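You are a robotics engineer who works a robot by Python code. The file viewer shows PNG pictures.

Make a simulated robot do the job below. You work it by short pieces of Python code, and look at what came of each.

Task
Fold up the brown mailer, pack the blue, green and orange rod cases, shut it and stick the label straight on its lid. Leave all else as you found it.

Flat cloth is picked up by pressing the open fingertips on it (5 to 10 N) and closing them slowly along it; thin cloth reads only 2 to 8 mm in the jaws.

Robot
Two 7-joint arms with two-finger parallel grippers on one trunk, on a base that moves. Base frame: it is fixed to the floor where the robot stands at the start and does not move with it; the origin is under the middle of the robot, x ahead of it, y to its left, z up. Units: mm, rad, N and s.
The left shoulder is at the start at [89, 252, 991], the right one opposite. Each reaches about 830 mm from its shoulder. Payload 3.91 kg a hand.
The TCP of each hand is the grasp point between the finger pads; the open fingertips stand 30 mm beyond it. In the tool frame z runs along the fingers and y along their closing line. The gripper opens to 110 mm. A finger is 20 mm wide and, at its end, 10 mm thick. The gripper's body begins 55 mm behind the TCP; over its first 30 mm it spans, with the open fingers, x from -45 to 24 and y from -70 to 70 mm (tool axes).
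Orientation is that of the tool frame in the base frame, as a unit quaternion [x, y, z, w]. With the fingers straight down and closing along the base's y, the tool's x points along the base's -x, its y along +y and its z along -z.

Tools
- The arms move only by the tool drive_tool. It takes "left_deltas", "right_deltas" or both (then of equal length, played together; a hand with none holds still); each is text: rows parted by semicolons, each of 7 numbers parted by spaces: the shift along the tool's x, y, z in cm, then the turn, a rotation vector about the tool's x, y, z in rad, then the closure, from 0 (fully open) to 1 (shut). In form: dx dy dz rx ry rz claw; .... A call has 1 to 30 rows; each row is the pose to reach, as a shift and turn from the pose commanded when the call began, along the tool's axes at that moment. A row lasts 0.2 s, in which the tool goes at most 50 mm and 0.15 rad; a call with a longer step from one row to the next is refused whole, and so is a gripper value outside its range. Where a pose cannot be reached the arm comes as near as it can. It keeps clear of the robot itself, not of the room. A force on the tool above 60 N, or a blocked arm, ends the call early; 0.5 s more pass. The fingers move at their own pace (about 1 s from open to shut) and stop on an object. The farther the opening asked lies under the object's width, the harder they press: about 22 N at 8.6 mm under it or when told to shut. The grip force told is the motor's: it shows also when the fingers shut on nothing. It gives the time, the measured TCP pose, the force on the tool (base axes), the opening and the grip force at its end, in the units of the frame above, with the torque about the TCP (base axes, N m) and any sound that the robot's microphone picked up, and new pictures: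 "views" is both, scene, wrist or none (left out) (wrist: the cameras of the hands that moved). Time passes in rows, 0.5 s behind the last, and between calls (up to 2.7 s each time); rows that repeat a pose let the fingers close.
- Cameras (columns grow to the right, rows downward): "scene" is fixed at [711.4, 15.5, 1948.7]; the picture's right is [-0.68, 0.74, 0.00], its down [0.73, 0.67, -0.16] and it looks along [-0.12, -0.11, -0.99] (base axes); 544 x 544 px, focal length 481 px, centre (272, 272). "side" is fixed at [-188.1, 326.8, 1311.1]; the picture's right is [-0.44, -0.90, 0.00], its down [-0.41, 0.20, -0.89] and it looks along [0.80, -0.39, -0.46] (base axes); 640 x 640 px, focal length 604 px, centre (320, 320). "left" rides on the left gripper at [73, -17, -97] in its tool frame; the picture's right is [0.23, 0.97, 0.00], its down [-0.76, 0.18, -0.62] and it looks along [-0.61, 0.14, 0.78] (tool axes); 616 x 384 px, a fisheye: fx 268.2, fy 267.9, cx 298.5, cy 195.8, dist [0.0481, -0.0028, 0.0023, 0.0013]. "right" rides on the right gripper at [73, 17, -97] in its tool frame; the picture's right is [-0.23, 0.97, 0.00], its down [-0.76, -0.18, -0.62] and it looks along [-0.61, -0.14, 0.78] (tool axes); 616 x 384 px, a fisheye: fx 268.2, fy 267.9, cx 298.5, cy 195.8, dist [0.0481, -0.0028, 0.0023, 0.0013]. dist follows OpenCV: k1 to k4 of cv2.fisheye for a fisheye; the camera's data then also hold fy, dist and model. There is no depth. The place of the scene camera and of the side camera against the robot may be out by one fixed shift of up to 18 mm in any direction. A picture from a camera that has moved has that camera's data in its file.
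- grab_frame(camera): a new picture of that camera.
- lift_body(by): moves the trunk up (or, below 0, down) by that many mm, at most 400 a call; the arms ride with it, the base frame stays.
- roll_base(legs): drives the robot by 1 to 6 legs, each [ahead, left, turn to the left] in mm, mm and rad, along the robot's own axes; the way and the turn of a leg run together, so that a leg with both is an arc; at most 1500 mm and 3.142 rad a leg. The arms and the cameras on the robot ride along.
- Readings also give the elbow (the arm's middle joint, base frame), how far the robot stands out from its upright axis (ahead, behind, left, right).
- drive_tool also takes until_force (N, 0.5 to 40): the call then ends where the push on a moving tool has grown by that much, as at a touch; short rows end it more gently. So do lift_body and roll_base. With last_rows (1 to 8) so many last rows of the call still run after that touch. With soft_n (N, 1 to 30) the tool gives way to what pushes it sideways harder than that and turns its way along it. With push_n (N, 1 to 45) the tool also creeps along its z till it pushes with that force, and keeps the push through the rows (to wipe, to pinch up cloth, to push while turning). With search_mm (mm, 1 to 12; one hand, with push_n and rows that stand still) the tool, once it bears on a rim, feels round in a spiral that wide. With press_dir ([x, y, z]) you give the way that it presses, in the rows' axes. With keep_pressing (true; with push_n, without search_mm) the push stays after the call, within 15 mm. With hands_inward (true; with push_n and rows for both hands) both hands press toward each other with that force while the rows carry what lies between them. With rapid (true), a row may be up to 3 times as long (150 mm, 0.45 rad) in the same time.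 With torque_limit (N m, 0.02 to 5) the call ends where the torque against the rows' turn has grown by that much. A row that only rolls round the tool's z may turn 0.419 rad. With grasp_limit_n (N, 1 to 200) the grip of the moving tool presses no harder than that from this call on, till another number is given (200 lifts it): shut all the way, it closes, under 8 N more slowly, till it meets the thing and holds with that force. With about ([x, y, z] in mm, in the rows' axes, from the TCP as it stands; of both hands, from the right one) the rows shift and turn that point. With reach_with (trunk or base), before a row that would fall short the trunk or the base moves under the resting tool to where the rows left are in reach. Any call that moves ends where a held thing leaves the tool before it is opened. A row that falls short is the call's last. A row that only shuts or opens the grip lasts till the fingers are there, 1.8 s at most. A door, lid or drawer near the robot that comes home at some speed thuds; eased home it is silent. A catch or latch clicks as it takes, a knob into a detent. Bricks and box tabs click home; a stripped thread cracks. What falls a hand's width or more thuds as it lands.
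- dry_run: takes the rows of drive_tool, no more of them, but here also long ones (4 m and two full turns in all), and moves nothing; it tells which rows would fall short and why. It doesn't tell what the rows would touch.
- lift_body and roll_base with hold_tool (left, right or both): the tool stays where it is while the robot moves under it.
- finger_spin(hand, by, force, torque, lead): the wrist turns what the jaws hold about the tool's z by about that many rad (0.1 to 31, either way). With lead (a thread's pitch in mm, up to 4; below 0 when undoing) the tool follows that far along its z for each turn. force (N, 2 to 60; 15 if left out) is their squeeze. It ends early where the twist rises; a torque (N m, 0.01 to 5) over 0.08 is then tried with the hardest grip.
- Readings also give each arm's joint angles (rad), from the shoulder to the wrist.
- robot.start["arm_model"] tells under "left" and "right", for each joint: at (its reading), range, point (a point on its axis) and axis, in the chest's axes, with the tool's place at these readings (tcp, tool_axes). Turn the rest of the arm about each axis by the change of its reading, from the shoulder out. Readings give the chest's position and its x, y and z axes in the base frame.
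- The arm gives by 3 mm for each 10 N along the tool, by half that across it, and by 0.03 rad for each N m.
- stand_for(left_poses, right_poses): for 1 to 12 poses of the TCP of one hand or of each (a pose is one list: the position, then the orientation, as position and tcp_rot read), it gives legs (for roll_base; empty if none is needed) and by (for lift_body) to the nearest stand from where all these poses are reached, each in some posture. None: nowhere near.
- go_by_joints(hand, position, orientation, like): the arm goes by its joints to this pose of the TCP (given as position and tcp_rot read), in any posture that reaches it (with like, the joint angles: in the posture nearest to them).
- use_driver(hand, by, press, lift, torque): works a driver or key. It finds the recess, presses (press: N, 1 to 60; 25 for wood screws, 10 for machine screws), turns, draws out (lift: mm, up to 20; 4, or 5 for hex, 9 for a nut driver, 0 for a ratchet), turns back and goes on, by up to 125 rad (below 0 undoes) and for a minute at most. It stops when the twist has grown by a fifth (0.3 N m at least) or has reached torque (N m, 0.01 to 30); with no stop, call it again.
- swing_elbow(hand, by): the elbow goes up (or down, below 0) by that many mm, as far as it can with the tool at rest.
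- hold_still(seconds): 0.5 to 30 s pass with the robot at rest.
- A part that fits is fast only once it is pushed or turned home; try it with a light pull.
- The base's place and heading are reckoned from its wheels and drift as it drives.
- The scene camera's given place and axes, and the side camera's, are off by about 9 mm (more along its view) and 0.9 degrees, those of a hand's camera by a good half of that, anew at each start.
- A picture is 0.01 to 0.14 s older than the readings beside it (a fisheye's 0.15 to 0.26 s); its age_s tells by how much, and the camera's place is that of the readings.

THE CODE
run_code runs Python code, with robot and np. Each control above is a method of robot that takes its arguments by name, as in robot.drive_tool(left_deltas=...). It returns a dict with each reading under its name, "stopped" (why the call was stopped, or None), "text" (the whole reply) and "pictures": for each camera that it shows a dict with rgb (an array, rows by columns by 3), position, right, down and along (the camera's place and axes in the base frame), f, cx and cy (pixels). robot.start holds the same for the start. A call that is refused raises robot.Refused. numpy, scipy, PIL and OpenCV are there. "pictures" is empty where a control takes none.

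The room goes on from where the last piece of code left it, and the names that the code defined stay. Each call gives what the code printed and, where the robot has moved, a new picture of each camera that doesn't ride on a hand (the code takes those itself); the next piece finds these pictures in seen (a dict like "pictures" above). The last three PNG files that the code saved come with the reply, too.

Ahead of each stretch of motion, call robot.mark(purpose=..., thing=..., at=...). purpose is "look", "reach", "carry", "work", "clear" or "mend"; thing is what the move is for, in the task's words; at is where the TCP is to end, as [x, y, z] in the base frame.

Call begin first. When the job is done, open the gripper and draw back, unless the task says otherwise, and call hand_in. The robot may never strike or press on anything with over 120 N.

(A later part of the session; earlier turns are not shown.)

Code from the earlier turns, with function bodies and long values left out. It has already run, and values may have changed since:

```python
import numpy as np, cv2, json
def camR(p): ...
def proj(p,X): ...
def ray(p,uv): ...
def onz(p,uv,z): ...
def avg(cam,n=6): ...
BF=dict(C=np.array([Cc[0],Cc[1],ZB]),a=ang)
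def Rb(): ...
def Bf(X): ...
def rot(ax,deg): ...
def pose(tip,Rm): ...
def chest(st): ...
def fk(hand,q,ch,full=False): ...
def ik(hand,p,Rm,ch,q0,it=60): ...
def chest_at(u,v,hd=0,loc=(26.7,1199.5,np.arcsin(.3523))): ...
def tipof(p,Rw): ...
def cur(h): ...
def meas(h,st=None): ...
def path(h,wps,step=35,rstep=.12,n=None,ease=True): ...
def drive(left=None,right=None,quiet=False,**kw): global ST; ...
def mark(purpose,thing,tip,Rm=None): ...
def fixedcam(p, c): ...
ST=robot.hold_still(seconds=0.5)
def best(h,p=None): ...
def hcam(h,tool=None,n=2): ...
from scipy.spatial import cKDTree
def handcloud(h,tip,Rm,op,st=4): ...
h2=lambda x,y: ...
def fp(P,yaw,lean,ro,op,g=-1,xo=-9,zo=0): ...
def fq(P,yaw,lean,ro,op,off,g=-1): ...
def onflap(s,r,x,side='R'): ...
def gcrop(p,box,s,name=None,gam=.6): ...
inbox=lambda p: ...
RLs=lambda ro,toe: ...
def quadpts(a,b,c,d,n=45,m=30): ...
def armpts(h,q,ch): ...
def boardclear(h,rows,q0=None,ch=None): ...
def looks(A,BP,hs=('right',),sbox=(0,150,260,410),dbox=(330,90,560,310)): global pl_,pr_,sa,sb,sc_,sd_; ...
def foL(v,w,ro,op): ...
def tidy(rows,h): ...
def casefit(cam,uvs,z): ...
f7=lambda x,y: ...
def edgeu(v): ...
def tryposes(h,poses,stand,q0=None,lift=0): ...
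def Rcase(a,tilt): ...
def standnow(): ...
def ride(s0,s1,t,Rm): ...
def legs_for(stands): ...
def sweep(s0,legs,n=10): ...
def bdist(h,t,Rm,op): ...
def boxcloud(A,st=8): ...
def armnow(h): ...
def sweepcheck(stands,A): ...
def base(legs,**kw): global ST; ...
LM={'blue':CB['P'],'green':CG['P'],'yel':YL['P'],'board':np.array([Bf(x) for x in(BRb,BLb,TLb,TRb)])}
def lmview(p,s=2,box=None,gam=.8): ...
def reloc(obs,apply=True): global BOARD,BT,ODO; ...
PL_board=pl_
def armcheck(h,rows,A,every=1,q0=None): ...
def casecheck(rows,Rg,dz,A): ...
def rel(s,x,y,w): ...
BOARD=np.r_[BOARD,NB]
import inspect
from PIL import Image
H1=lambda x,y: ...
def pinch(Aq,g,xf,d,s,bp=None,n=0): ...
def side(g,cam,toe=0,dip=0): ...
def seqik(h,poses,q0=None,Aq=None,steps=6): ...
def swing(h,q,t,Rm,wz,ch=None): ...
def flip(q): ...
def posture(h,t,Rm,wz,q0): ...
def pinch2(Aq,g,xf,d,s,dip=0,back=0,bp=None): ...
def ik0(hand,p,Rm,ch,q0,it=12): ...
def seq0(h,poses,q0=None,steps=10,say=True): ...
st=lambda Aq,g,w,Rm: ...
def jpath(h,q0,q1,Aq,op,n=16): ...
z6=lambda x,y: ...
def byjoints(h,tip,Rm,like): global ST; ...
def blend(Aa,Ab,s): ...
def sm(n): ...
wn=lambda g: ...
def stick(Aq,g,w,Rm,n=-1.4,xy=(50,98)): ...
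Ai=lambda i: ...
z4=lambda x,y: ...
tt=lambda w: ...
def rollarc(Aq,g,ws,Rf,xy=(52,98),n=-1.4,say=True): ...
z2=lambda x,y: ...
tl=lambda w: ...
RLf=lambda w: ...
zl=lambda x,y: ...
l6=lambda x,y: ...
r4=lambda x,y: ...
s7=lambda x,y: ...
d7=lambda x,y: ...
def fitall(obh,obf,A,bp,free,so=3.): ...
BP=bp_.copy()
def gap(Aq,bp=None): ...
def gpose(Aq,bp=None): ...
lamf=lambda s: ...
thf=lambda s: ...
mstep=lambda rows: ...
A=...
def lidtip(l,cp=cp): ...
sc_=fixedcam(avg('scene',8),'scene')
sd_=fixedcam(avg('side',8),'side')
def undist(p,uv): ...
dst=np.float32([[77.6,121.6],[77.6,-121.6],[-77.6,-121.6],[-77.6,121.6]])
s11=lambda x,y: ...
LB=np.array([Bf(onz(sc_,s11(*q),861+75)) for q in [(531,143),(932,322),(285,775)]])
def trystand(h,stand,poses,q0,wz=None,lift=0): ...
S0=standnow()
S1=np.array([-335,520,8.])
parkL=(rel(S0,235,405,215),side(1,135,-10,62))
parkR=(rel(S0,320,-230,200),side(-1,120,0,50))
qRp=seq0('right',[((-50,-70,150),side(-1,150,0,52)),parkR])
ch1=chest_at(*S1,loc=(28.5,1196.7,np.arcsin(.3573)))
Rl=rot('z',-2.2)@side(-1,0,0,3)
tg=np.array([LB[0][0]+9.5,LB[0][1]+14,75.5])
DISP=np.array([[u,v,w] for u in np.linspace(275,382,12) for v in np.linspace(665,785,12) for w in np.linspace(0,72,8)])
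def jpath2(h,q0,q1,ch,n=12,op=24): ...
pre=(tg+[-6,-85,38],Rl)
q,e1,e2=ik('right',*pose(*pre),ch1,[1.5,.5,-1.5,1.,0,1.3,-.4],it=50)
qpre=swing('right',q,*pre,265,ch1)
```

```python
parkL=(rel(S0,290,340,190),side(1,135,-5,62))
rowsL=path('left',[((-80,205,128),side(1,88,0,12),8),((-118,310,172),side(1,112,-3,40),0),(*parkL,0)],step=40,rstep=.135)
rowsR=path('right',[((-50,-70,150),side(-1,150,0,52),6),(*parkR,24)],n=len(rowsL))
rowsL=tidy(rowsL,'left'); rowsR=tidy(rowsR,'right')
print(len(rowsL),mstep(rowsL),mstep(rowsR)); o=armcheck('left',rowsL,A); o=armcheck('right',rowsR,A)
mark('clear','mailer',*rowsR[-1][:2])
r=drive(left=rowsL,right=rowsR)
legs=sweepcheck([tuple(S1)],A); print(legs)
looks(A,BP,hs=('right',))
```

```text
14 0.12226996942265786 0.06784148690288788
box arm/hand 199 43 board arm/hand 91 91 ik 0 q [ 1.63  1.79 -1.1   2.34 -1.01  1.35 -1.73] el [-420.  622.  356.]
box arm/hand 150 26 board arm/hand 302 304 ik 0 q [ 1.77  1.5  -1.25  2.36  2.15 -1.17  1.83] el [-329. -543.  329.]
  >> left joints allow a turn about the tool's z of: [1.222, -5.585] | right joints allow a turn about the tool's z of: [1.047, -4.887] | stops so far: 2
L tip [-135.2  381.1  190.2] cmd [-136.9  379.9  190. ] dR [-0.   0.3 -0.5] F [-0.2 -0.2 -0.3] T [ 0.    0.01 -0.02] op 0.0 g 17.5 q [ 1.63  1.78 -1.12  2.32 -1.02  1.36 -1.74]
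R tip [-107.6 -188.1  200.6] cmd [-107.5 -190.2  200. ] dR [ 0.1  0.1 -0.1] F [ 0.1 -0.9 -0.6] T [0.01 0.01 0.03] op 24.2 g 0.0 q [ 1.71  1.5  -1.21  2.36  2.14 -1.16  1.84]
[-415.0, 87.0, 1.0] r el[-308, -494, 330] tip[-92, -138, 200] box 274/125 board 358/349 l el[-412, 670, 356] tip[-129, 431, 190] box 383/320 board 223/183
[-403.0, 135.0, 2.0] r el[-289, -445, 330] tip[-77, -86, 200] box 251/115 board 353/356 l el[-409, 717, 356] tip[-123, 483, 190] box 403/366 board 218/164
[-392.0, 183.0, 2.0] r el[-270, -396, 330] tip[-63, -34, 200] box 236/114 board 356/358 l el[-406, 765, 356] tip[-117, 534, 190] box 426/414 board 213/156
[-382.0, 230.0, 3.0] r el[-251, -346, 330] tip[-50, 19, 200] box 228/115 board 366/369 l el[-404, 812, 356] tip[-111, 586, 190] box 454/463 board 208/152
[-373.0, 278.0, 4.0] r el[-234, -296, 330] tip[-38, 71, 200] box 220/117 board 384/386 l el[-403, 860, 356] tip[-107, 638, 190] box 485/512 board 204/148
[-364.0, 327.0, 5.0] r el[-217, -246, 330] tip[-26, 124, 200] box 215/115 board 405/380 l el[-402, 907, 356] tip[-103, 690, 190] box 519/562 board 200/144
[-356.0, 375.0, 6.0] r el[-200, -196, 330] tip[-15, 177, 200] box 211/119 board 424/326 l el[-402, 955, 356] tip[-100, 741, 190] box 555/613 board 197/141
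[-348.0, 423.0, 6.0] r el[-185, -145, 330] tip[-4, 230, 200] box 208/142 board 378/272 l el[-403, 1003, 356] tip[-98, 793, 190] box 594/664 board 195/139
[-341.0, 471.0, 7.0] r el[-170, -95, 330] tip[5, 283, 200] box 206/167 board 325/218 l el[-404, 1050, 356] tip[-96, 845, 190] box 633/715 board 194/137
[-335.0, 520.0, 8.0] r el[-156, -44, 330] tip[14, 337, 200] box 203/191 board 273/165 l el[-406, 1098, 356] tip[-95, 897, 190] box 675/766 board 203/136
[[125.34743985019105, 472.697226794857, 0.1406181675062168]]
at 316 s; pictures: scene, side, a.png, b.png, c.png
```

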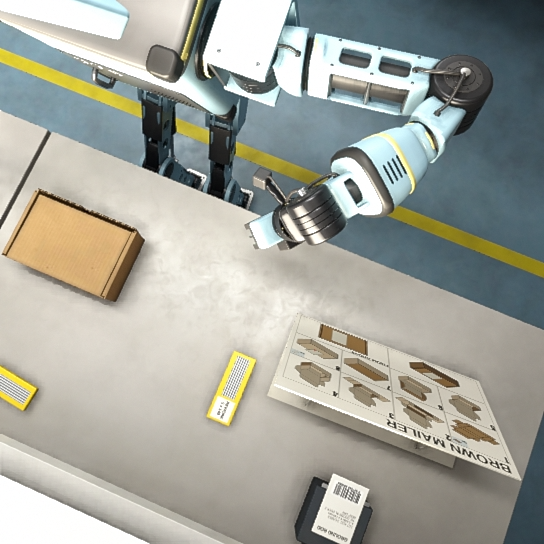

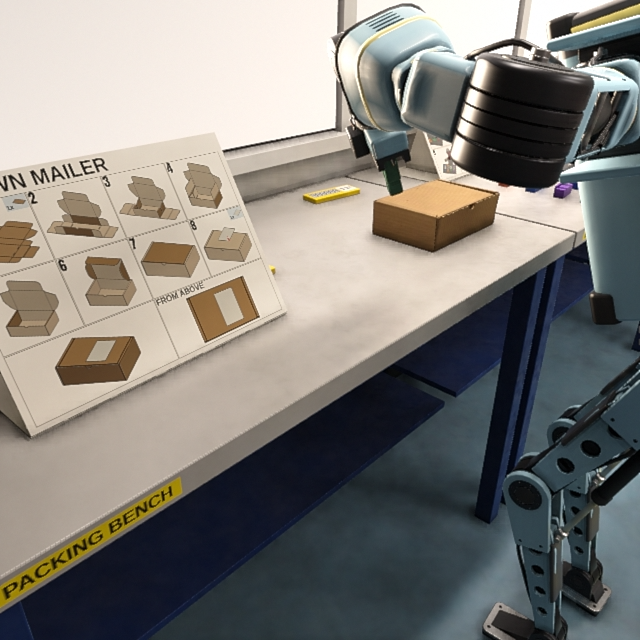

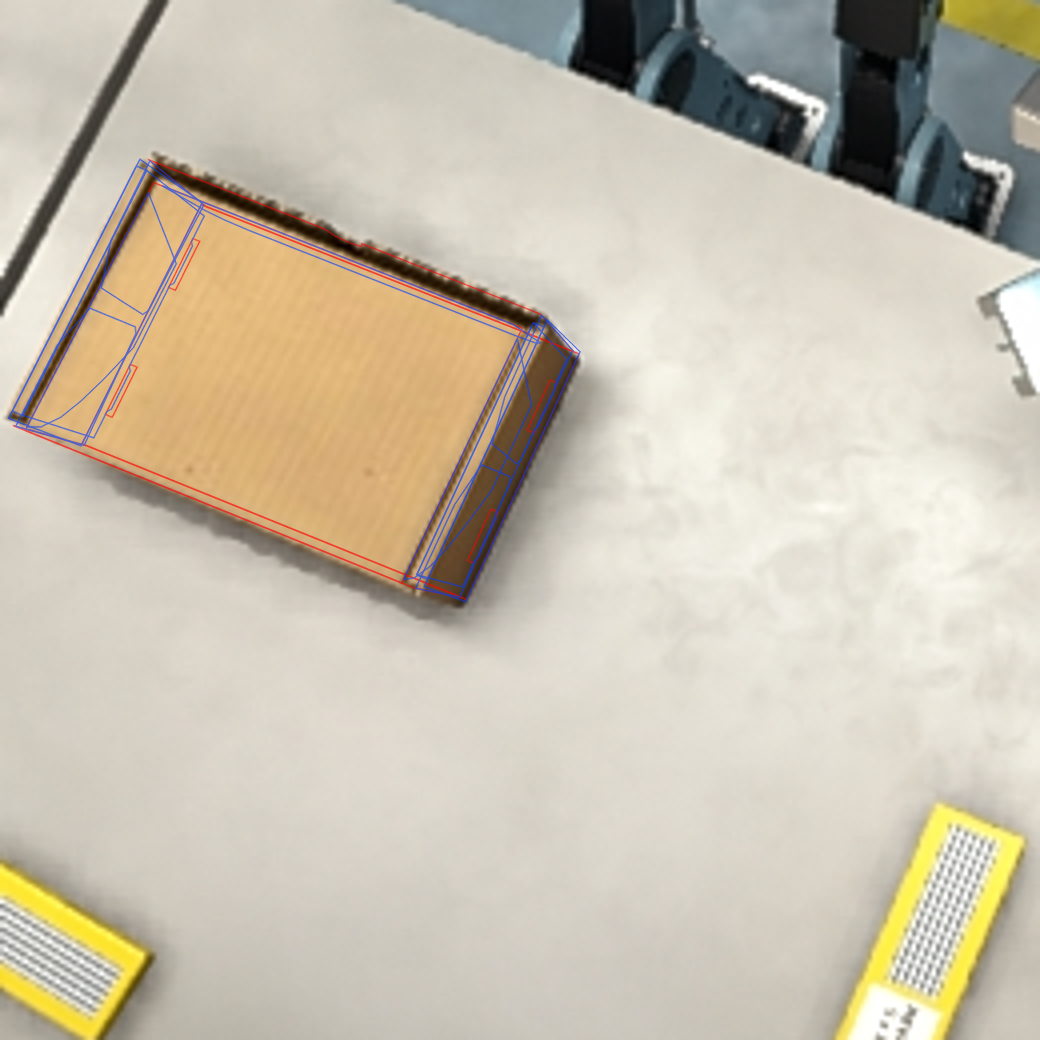

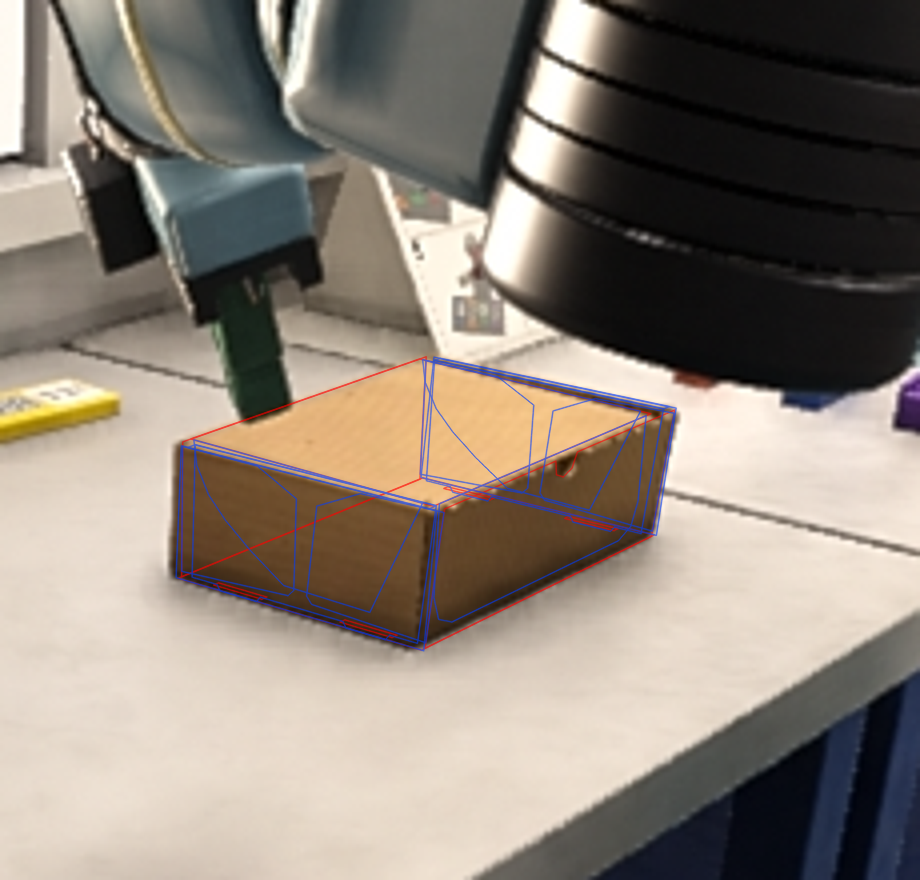

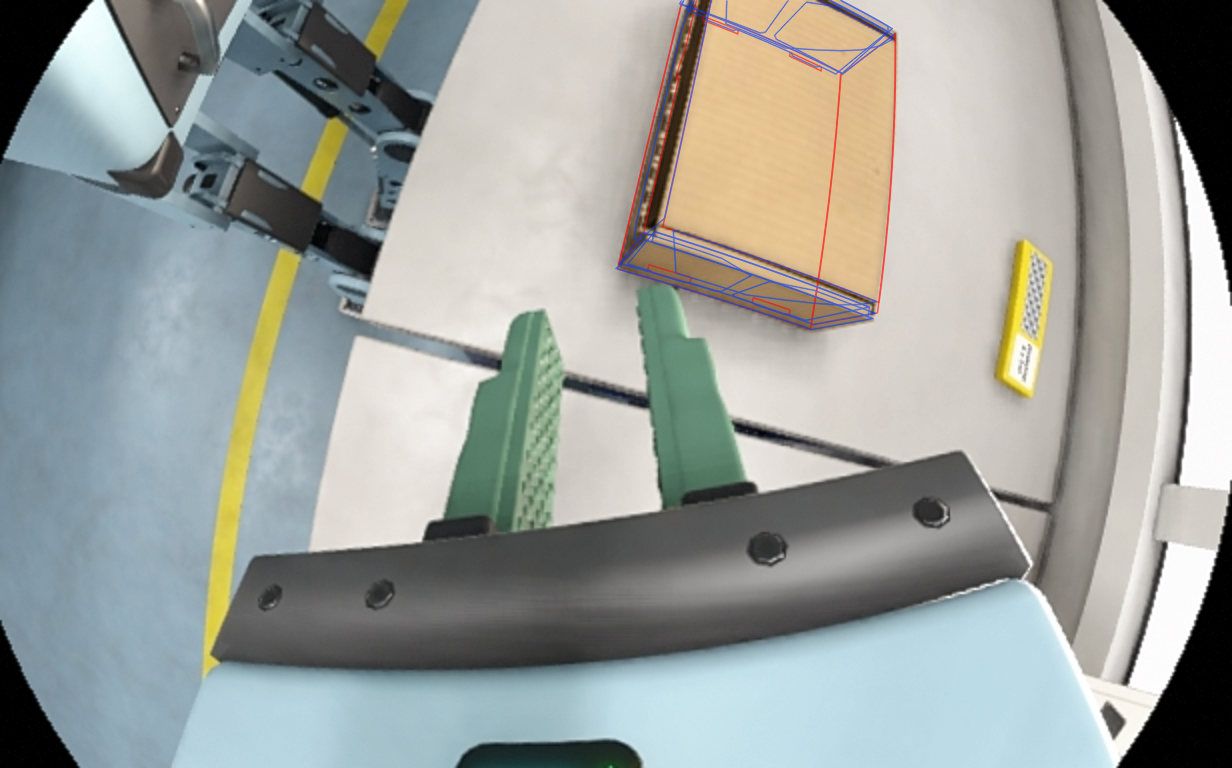

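```python
SC_shut=fixedcam(avg('scene',6),'scene')
mark('reach','label',tg,Rl)
r=base(legs)
pr_=hcam('right',n=3); pl_=hcam('left',n=3); sc_=fixedcam(avg('scene',3),'scene')
LM['label']=np.array([LB[0],LB[1],LB[1]+LB[2]-LB[0],LB[2]]); LM.pop('blue',None); LM.pop('green',None)
Image.fromarray(lmview(pr_)).save('a.png'); Image.fromarray(lmview(pl_)).save('b.png')
```

```text
>> stops so far: 2
stand [-330.6  524.5    8.1]
L tip [-92.5 904.5 189.3] cmd [-92.4 904.2 189.9] dR [0. 0. 0.] F [0.2 0.  0.2] T [ 0.02  0.04 -0.01] op 0.0 g 17.2 q [ 1.63  1.78 -1.12  2.32 -1.02  1.35 -1.74]
R tip [ 17.6 344.4 200.6] cmd [ 17.6 344.7 200.7] dR [0. 0. 0.] F [0.2 1.1 0. ] T [-0.03  0.03  0.  ] op 24.2 g 0.1 q [ 1.72  1.5  -1.21  2.36  2.14 -1.16  1.84]
at 320 s; pictures: scene, side, a.png, b.png
```

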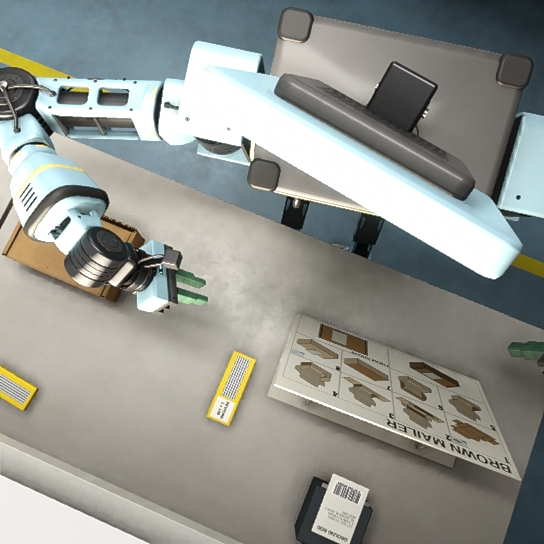

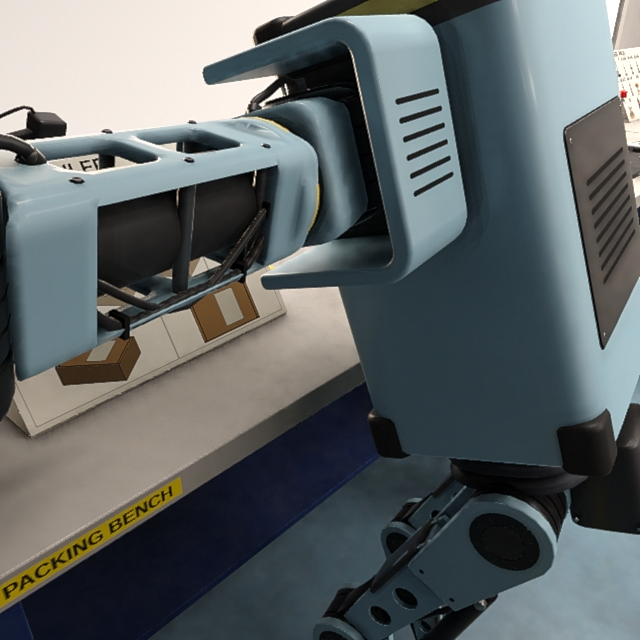

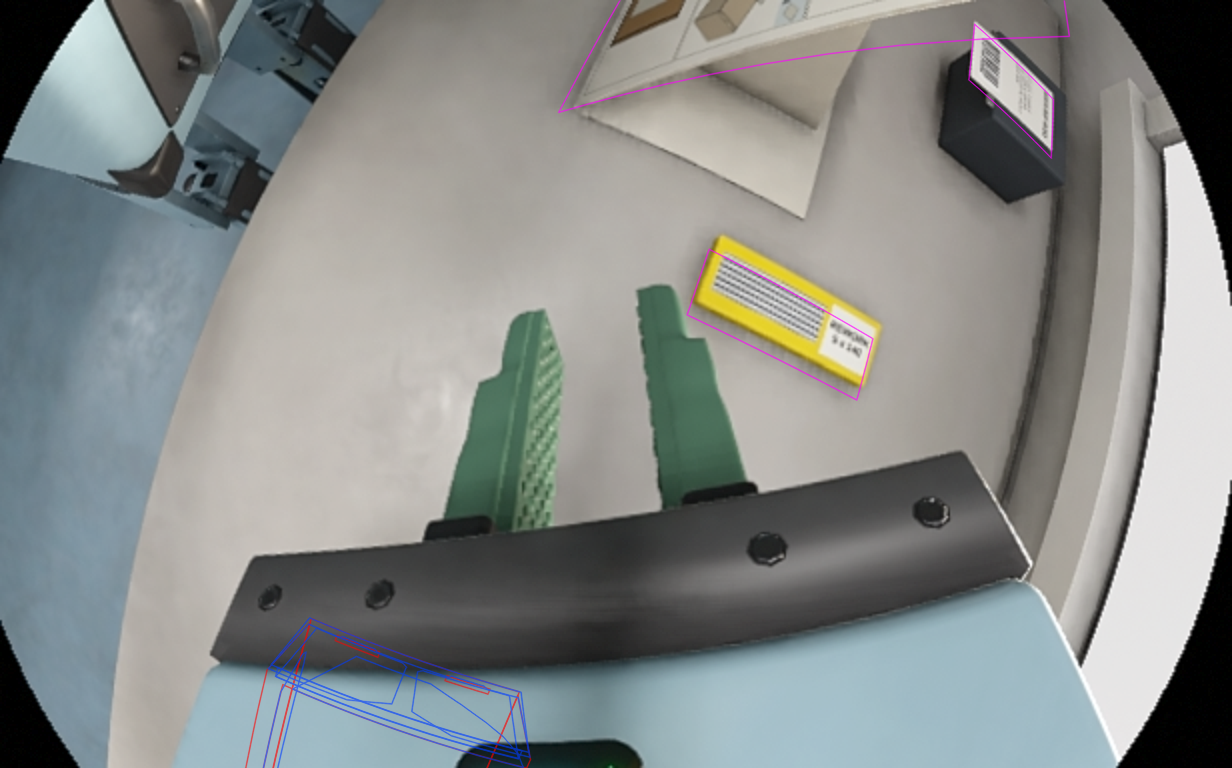

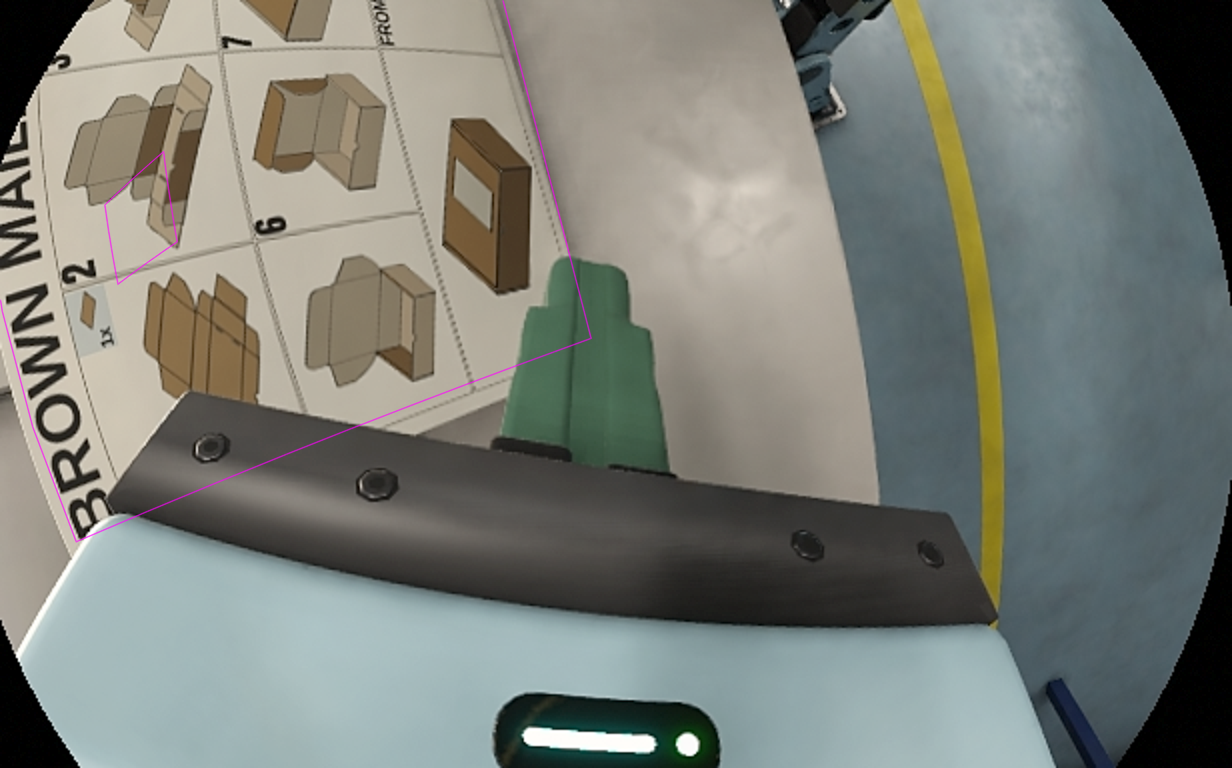

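```python
PR_l1=pr_
gcrop(pr_,(460,0,545,110),9,'a.png',gam=.7); gcrop(pr_,(280,0,500,200),5,'b.png',gam=.9)
print(proj(pr_,LM['label']@Rb().T+BF['C']).round(1))
gcrop(sc_,(195,335,265,435),10,'c.png',gam=1)
```

```text
[[484.2  39.8]
 [487.1  11.9]
 [526.5  49.5]
 [525.3  78.8]]
at 320 s; pictures: a.png, b.png, c.png
```

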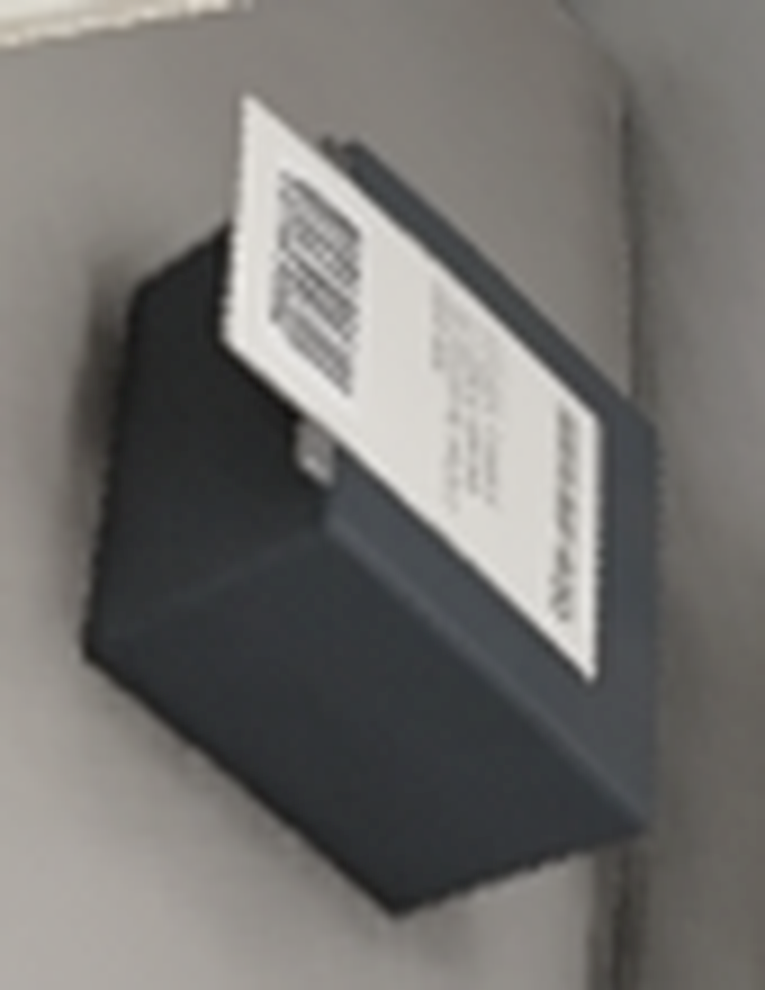

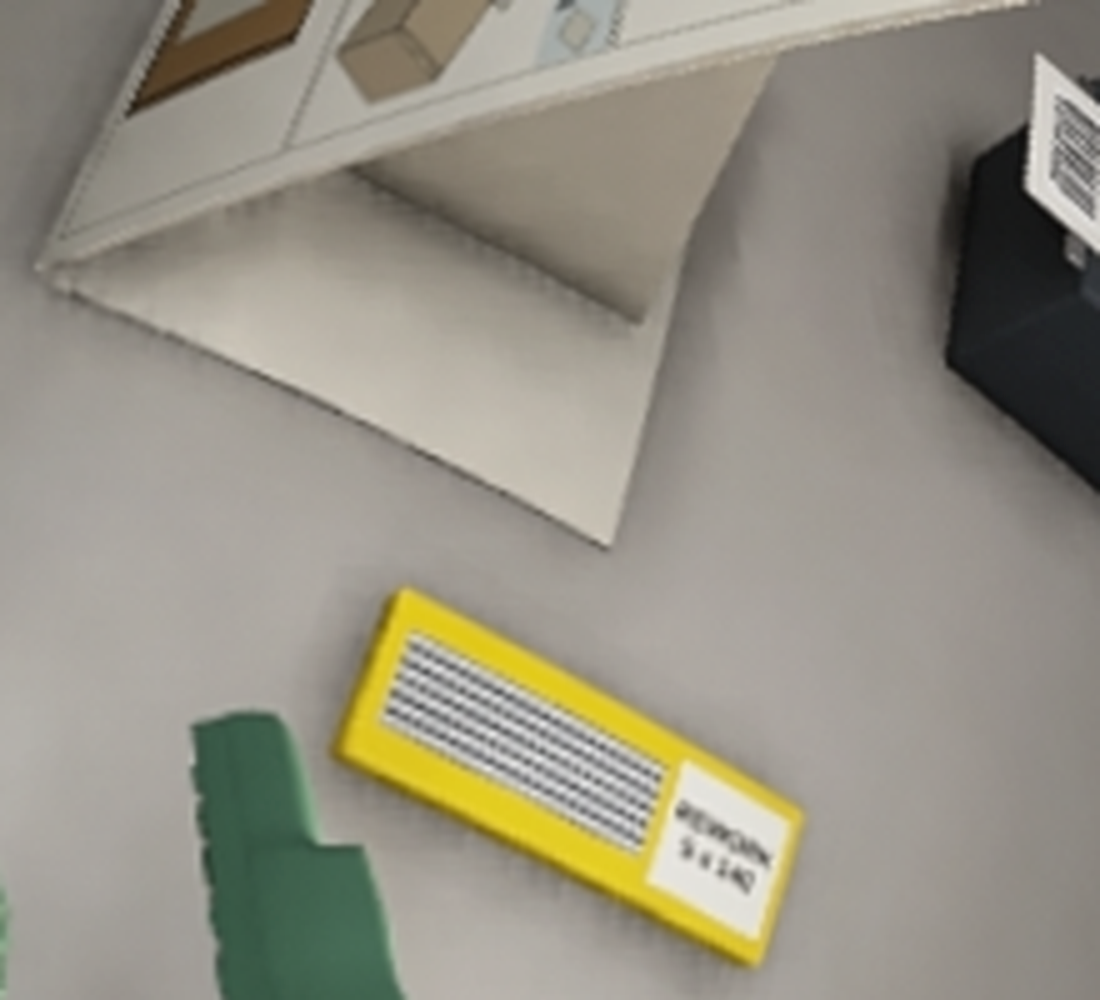

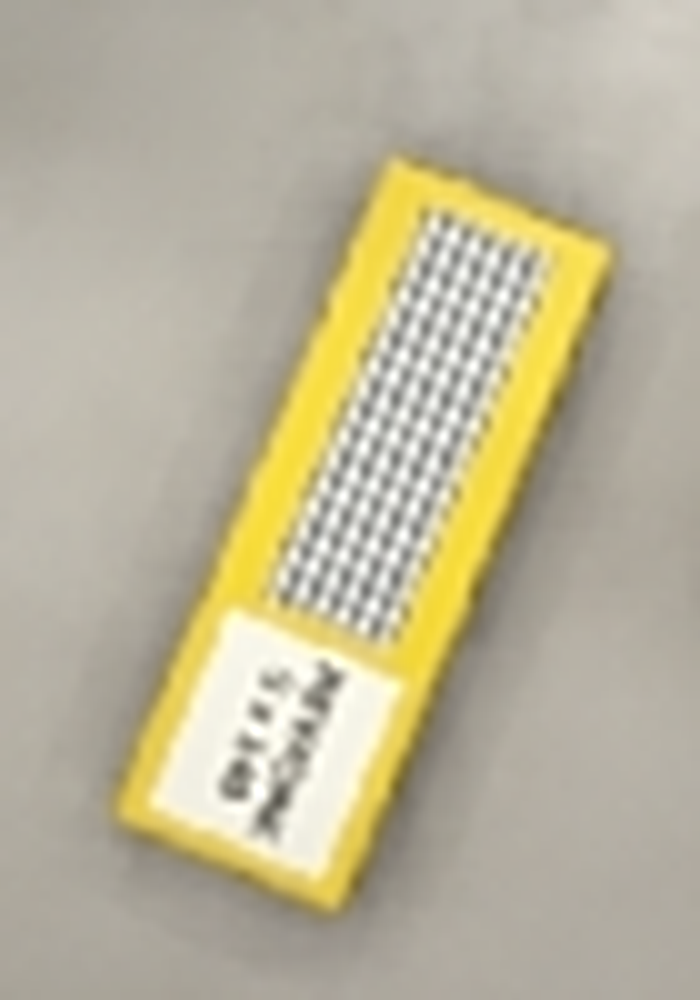

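```python
c10=lambda x,y:np.array([195+x/10,335+y/10]); b5=lambda x,y:np.array([280+x/5,y/5]); a9=lambda x,y:np.array([460+x/9,y/9])
ytag=[Bf(onz(sc_,c10(*q),861+11)) for q in [(232,602),(404,680),(322,880),(149,806),(427,203),(555,258)]]
uvy=[b5(*q) for q in [(646,882),(682,758),(792,823),(755,940),(380,720),(412,630)]]
uvl=[a9(*q) for q in [(223,343),(247,95),(602,420),(592,682)]]
print([Bf(onz(pr_,q,861+11)).round(1)-y.round(1) for q,y in zip(uvy,ytag)]); print([Bf(onz(pr_,q,861+75)).round(1)-y.round(1) for q,y in zip(uvl,LM['label'])])
x=reloc([(pr_,X,q) for X,q in zip(ytag,uvy)]+[(pr_,X,q) for X,q in zip(LM['label'],uvl)])
for nm,q,z in (('plate corner',(611,546),2),('rib foot',(645,324),2),('face corner',(38,268),2)): print(nm,Bf(onz(pr_,b5(*q),861+z)).round())
print(standnow())
ch1=chest(ST); pre=(tg+[-4,-75,26],Rl)
q,e1,e2=ik('right',*pose(*pre),ch1,qpre,it=50); qpre=swing('right',q,*pre,262,ch1); print(qpre.round(2))
jpath2('right',np.array(ST['right_joint angles']),qpre,ch1)
```

```text
[array([ 6.8, 10.3,  0. ]), array([ 4.8, 10.2,  0. ]), array([ 5.8, 10.2,  0. ]), array([ 5. , 10.3,  0. ]), array([ 6.1, 11.2,  0. ]), array([5.3, 9. , 0. ])]
[array([0.9, 4.9, 0. ]), array([0.8, 4.7, 0. ]), array([1.4, 9.2, 0. ]), array([1.1, 8. , 0. ])]
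reloc [8.17 8.68 0.36] res [-0.7 -0.   0.2  0.3 -0.3 -0.2  0.2  0.2 -0.8  1.   0.  -0.2  1.3 -1.2
  1.  -1.1  0.5 -0.1  0.9 -0.4]
plate corner [155. 516.   2.]
rib foot [147. 599.   2.]
face corner [-35. 517.   2.]
[-335.44475322  517.93423666    7.7165647 ]
[ 1.74  0.43 -1.96  1.23  0.58  0.69 -0.76]
[ 12 337 201] wr [ 32 197 369] el [-157  -45  331] disp 423 board 166 278 low 188 umax 93
[ 73 356 192] wr [ 62 205 352] el [-130  -35  323] disp 374 board 134 257 low 176 umax 129
[131 374 184] wr [ 91 217 332] el [-103  -22  316] disp 334 board 120 236 low 166 umax 165
[184 392 175] wr [118 231 310] el [-78  -8 308] disp 300 board 125 216 low 158 umax 204
[230 410 168] wr [141 247 287] el [-55   9 301] disp 269 board 118 196 low 147 umax 241
[267 430 161] wr [162 265 263] el [-33  28 295] disp 241 board 112 179 low 141 umax 284
[296 453 156] wr [180 285 238] el [-13  49 288] disp 216 board 120 164 low 125 umax 315
[314 479 151] wr [195 305 214] el [  5  72 282] disp 189 board 118 153 low 91 umax 334
[321 509 146] wr [208 326 190] el [ 21  96 277] disp 160 board 121 145 low 70 umax 341
[318 541 140] wr [218 347 168] el [ 35 121 272] disp 130 board 110 140 low 53 umax 340
[303 573 131] wr [226 368 147] el [ 47 147 268] disp 98 board 93 127 low 49 umax 329
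[279 603 118] wr [233 388 129] el [ 56 175 264] disp 66 board 81 112 low 54 umax 344
[247 629 101] wr [238 409 113] el [ 63 203 261] disp 43 board 73 97 low 42 umax 348
at 320 s; pictures: none, as the robot has not moved
```

```python
mark('reach','label',tg,Rl)
r=byjoints('right',*pre,qpre)
pr_=hcam('right',n=4); sc_=fixedcam(avg('scene',4),'scene')
Image.fromarray(lmview(pr_,gam=.7)).save('a.png'); gcrop(sc_,(220,420,400,544),6,'b.png',gam=.9)
```

```text
>> stops so far: 2
L tip [-93.5 894.8 190.5] cmd [-94.9 896.2 189.9] dR [0. 0. 0.] F [-0.2 -0.6 -0.5] T [ 0.03 -0.01 -0.01] op 0.0 g 17.1 q [ 1.63  1.78 -1.12  2.32 -1.02  1.35 -1.74]
R tip [247.3 627.1 101.8] cmd [246.9 628.5 101.5] dR [ 0.2 -0.  -0. ] F [ 0.6 -0.7  0.2] T [0.02 0.02 0.01] op 24.2 g 0.1 q [ 1.7   0.44 -1.89  1.23  0.49  0.67 -0.71]
elbow [ 57. 197. 252.]
at 324 s; pictures: scene, side, a.png, b.png
```

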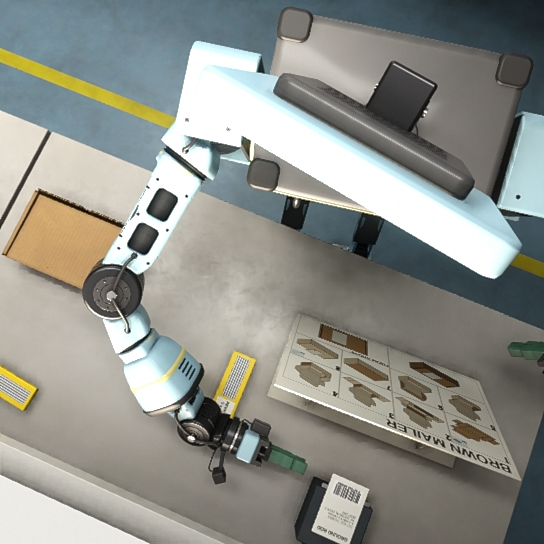

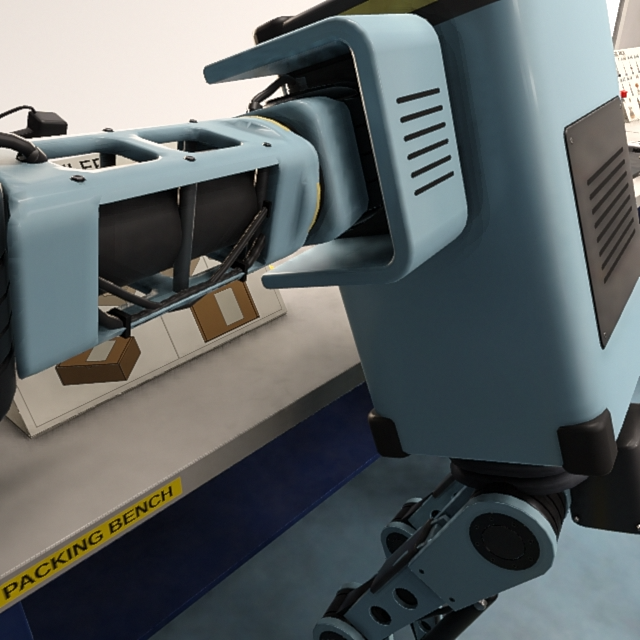

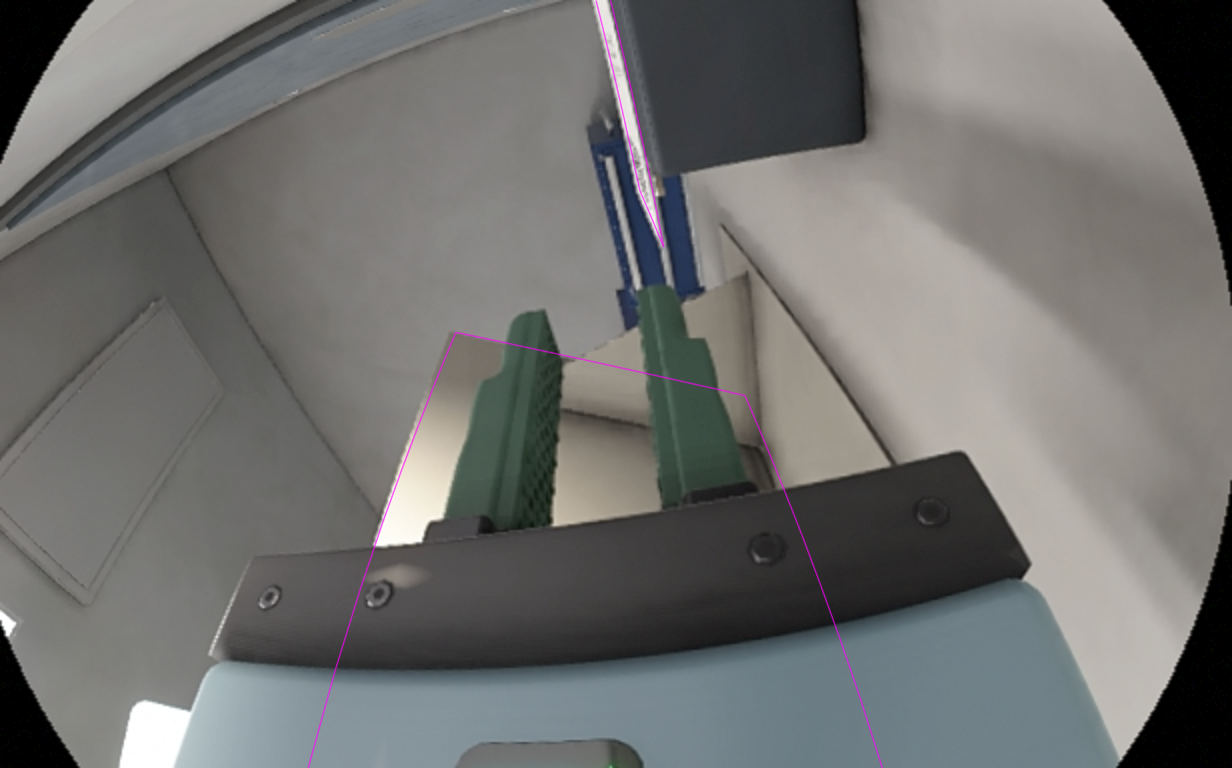

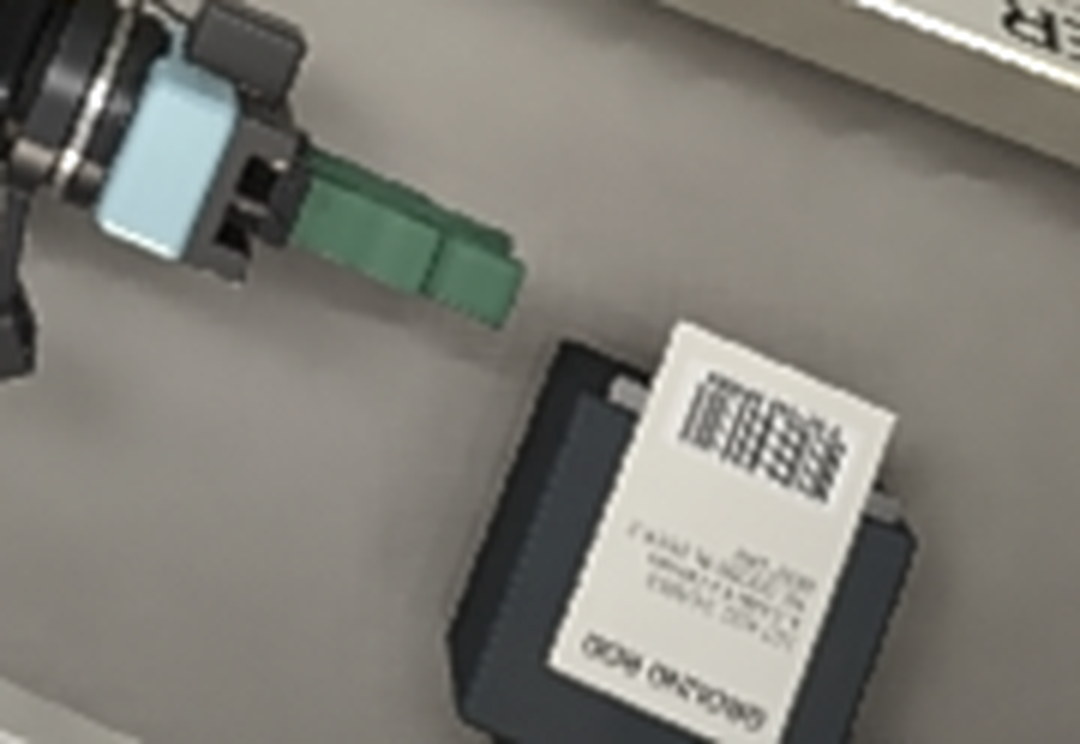

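```python
Image.fromarray(lmview(pr_,s=10,box=(285,50,375,150),gam=.7)).save('a.png'); gcrop(pr_,(285,50,375,150),10,'b.png',gam=.6)
s6=lambda x,y:np.array([220+x/6,420+y/6])
t,Rm=meas('right'); tb=tipof(*best('right')); print(t,tb)
top=[tb+Rm@np.array([x,-22,0]) for x in(-10,10)]
print([Bf(onz(sc_,s6(*q),861+top[0][2])).round(1) for q in[(527,263),(501,328)]],[p.round(1) for p in top])
```

```text
[247.2515777  627.06988526 101.82783097] [246.60800286 627.01170984 101.91677858]
[array([235.1, 629.9, 123.9]), array([256. , 629. , 123.9])] [array([236.6, 628.5, 123.9]), array([256.6, 627.7, 123.9])]
at 324 s; pictures: a.png, b.png
```

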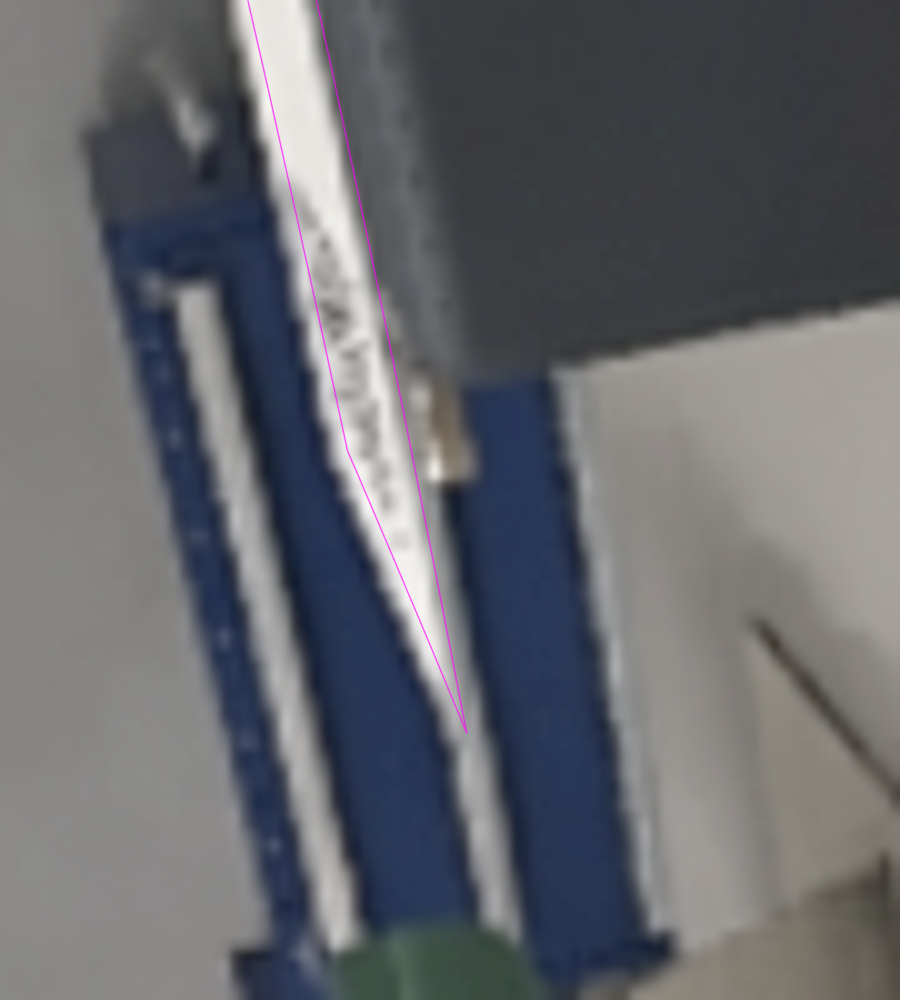

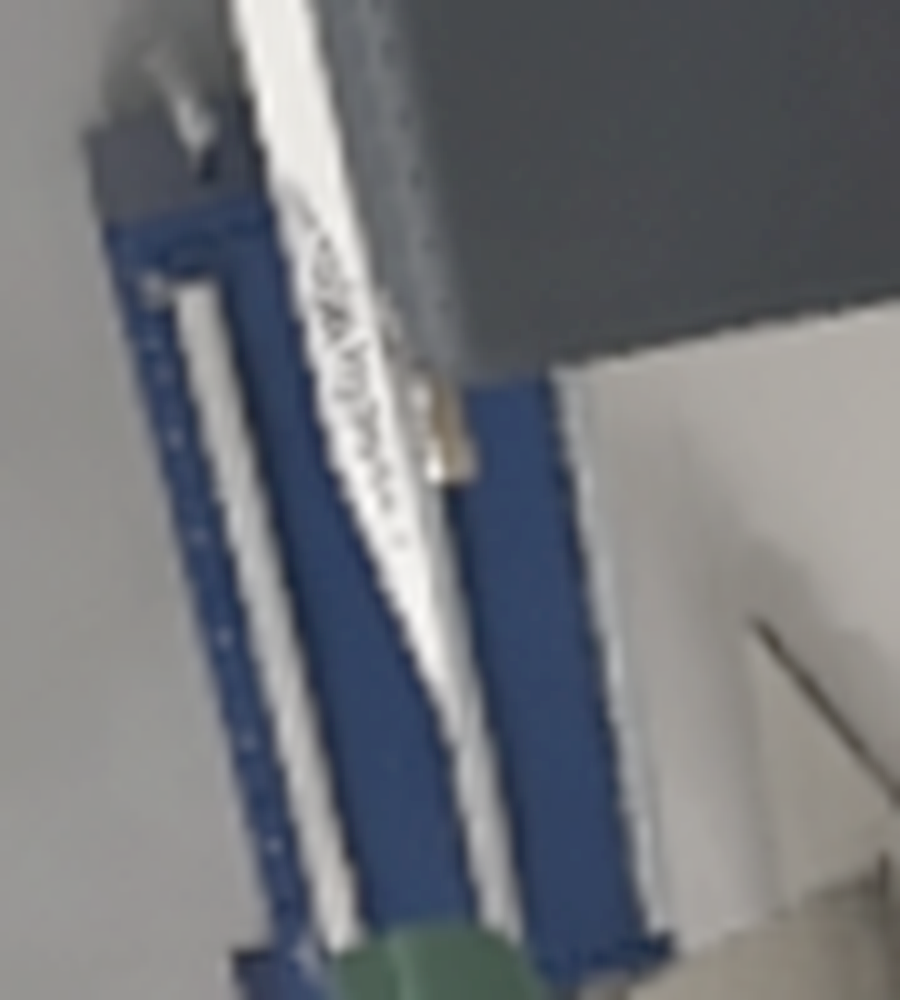

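```python
def onv(p,uv,v):
    o=Bf(p['position']); d=Rb().T@ray(p,uv); return o+d*(v-o[1])/d[1]
print(onv(pr_,np.array([285+45.5,50+48.3]),675.7).round(1),onv(pr_,np.array([285+46,50+73]),688.2).round(1),onv(pr_,np.array([285+33,50+46]),764.8).round(1))
tg=np.array([251.3,702.5,77.3]); zt=Rl[:,2]
rows=path('right',[(tg-zt*42+[0,0,.5],Rl),(tg,Rl)],n=6)
print([r_[0].round().tolist() for r_ in rows]); o=armcheck('right',rows,A); seq0('right',[rows[-1]]);
```

```text
[265.  675.7  73.6] [242.2 688.2  75.5] [243.9 764.8  77. ]
[[248.0, 637.0, 93.0], [249.0, 648.0, 85.0], [250.0, 662.0, 80.0], [251.0, 677.0, 78.0], [251.0, 691.0, 78.0], [251.0, 703.0, 77.0]]
box arm/hand 127 269 board arm/hand 54 57 ik 0 q [ 1.63  0.21 -1.88  0.98  0.5   0.68 -0.7 ] el [ 62. 275. 228.]
[251 703  77] d593 e0/0.00 board fa54 h57 low18 el [ 62 275 228] q [ 1.63  0.21 -1.88  0.98  0.5   0.68 -0.7 ]
at 324 s; pictures: none, as the robot has not moved
```

```python
tg=np.array([250.5,702.5,77.0])
rows=path('right',[(tg-zt*42+[0,0,.5],Rl),(tg,Rl)],n=6)
r=drive(right=rows)
pr_=hcam('right',n=4); sc_=fixedcam(avg('scene',4),'scene')
gcrop(pr_,(230,60,400,250),5,'a.png',gam=.6); gcrop(sc_,(270,440,390,544),9,'b.png',gam=.9)
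```

```text
>> right joints allow a turn about the tool's z of: [4.014, -2.967] | stops so far: 2
L tip [-93.4 894.7 190.5] cmd [-94.9 896.2 189.9] dR [0. 0. 0.] F [ 0.2  0.2 -0.4] T [-0.    0.02  0.01] op 0.0 g 17.2 q [ 1.63  1.78 -1.12  2.32 -1.02  1.35 -1.74]
R tip [249.8 701.   77.7] cmd [250.5 702.5  77. ] dR [ 0.   0.1 -0.1] F [-0.1  0.6  0.2] T [-0.03 -0.02 -0.04] op 24.2 g 0.0 q [ 1.62  0.22 -1.86  0.99  0.48  0.68 -0.69]
at 326 s; pictures: scene, side, a.png, b.png
```

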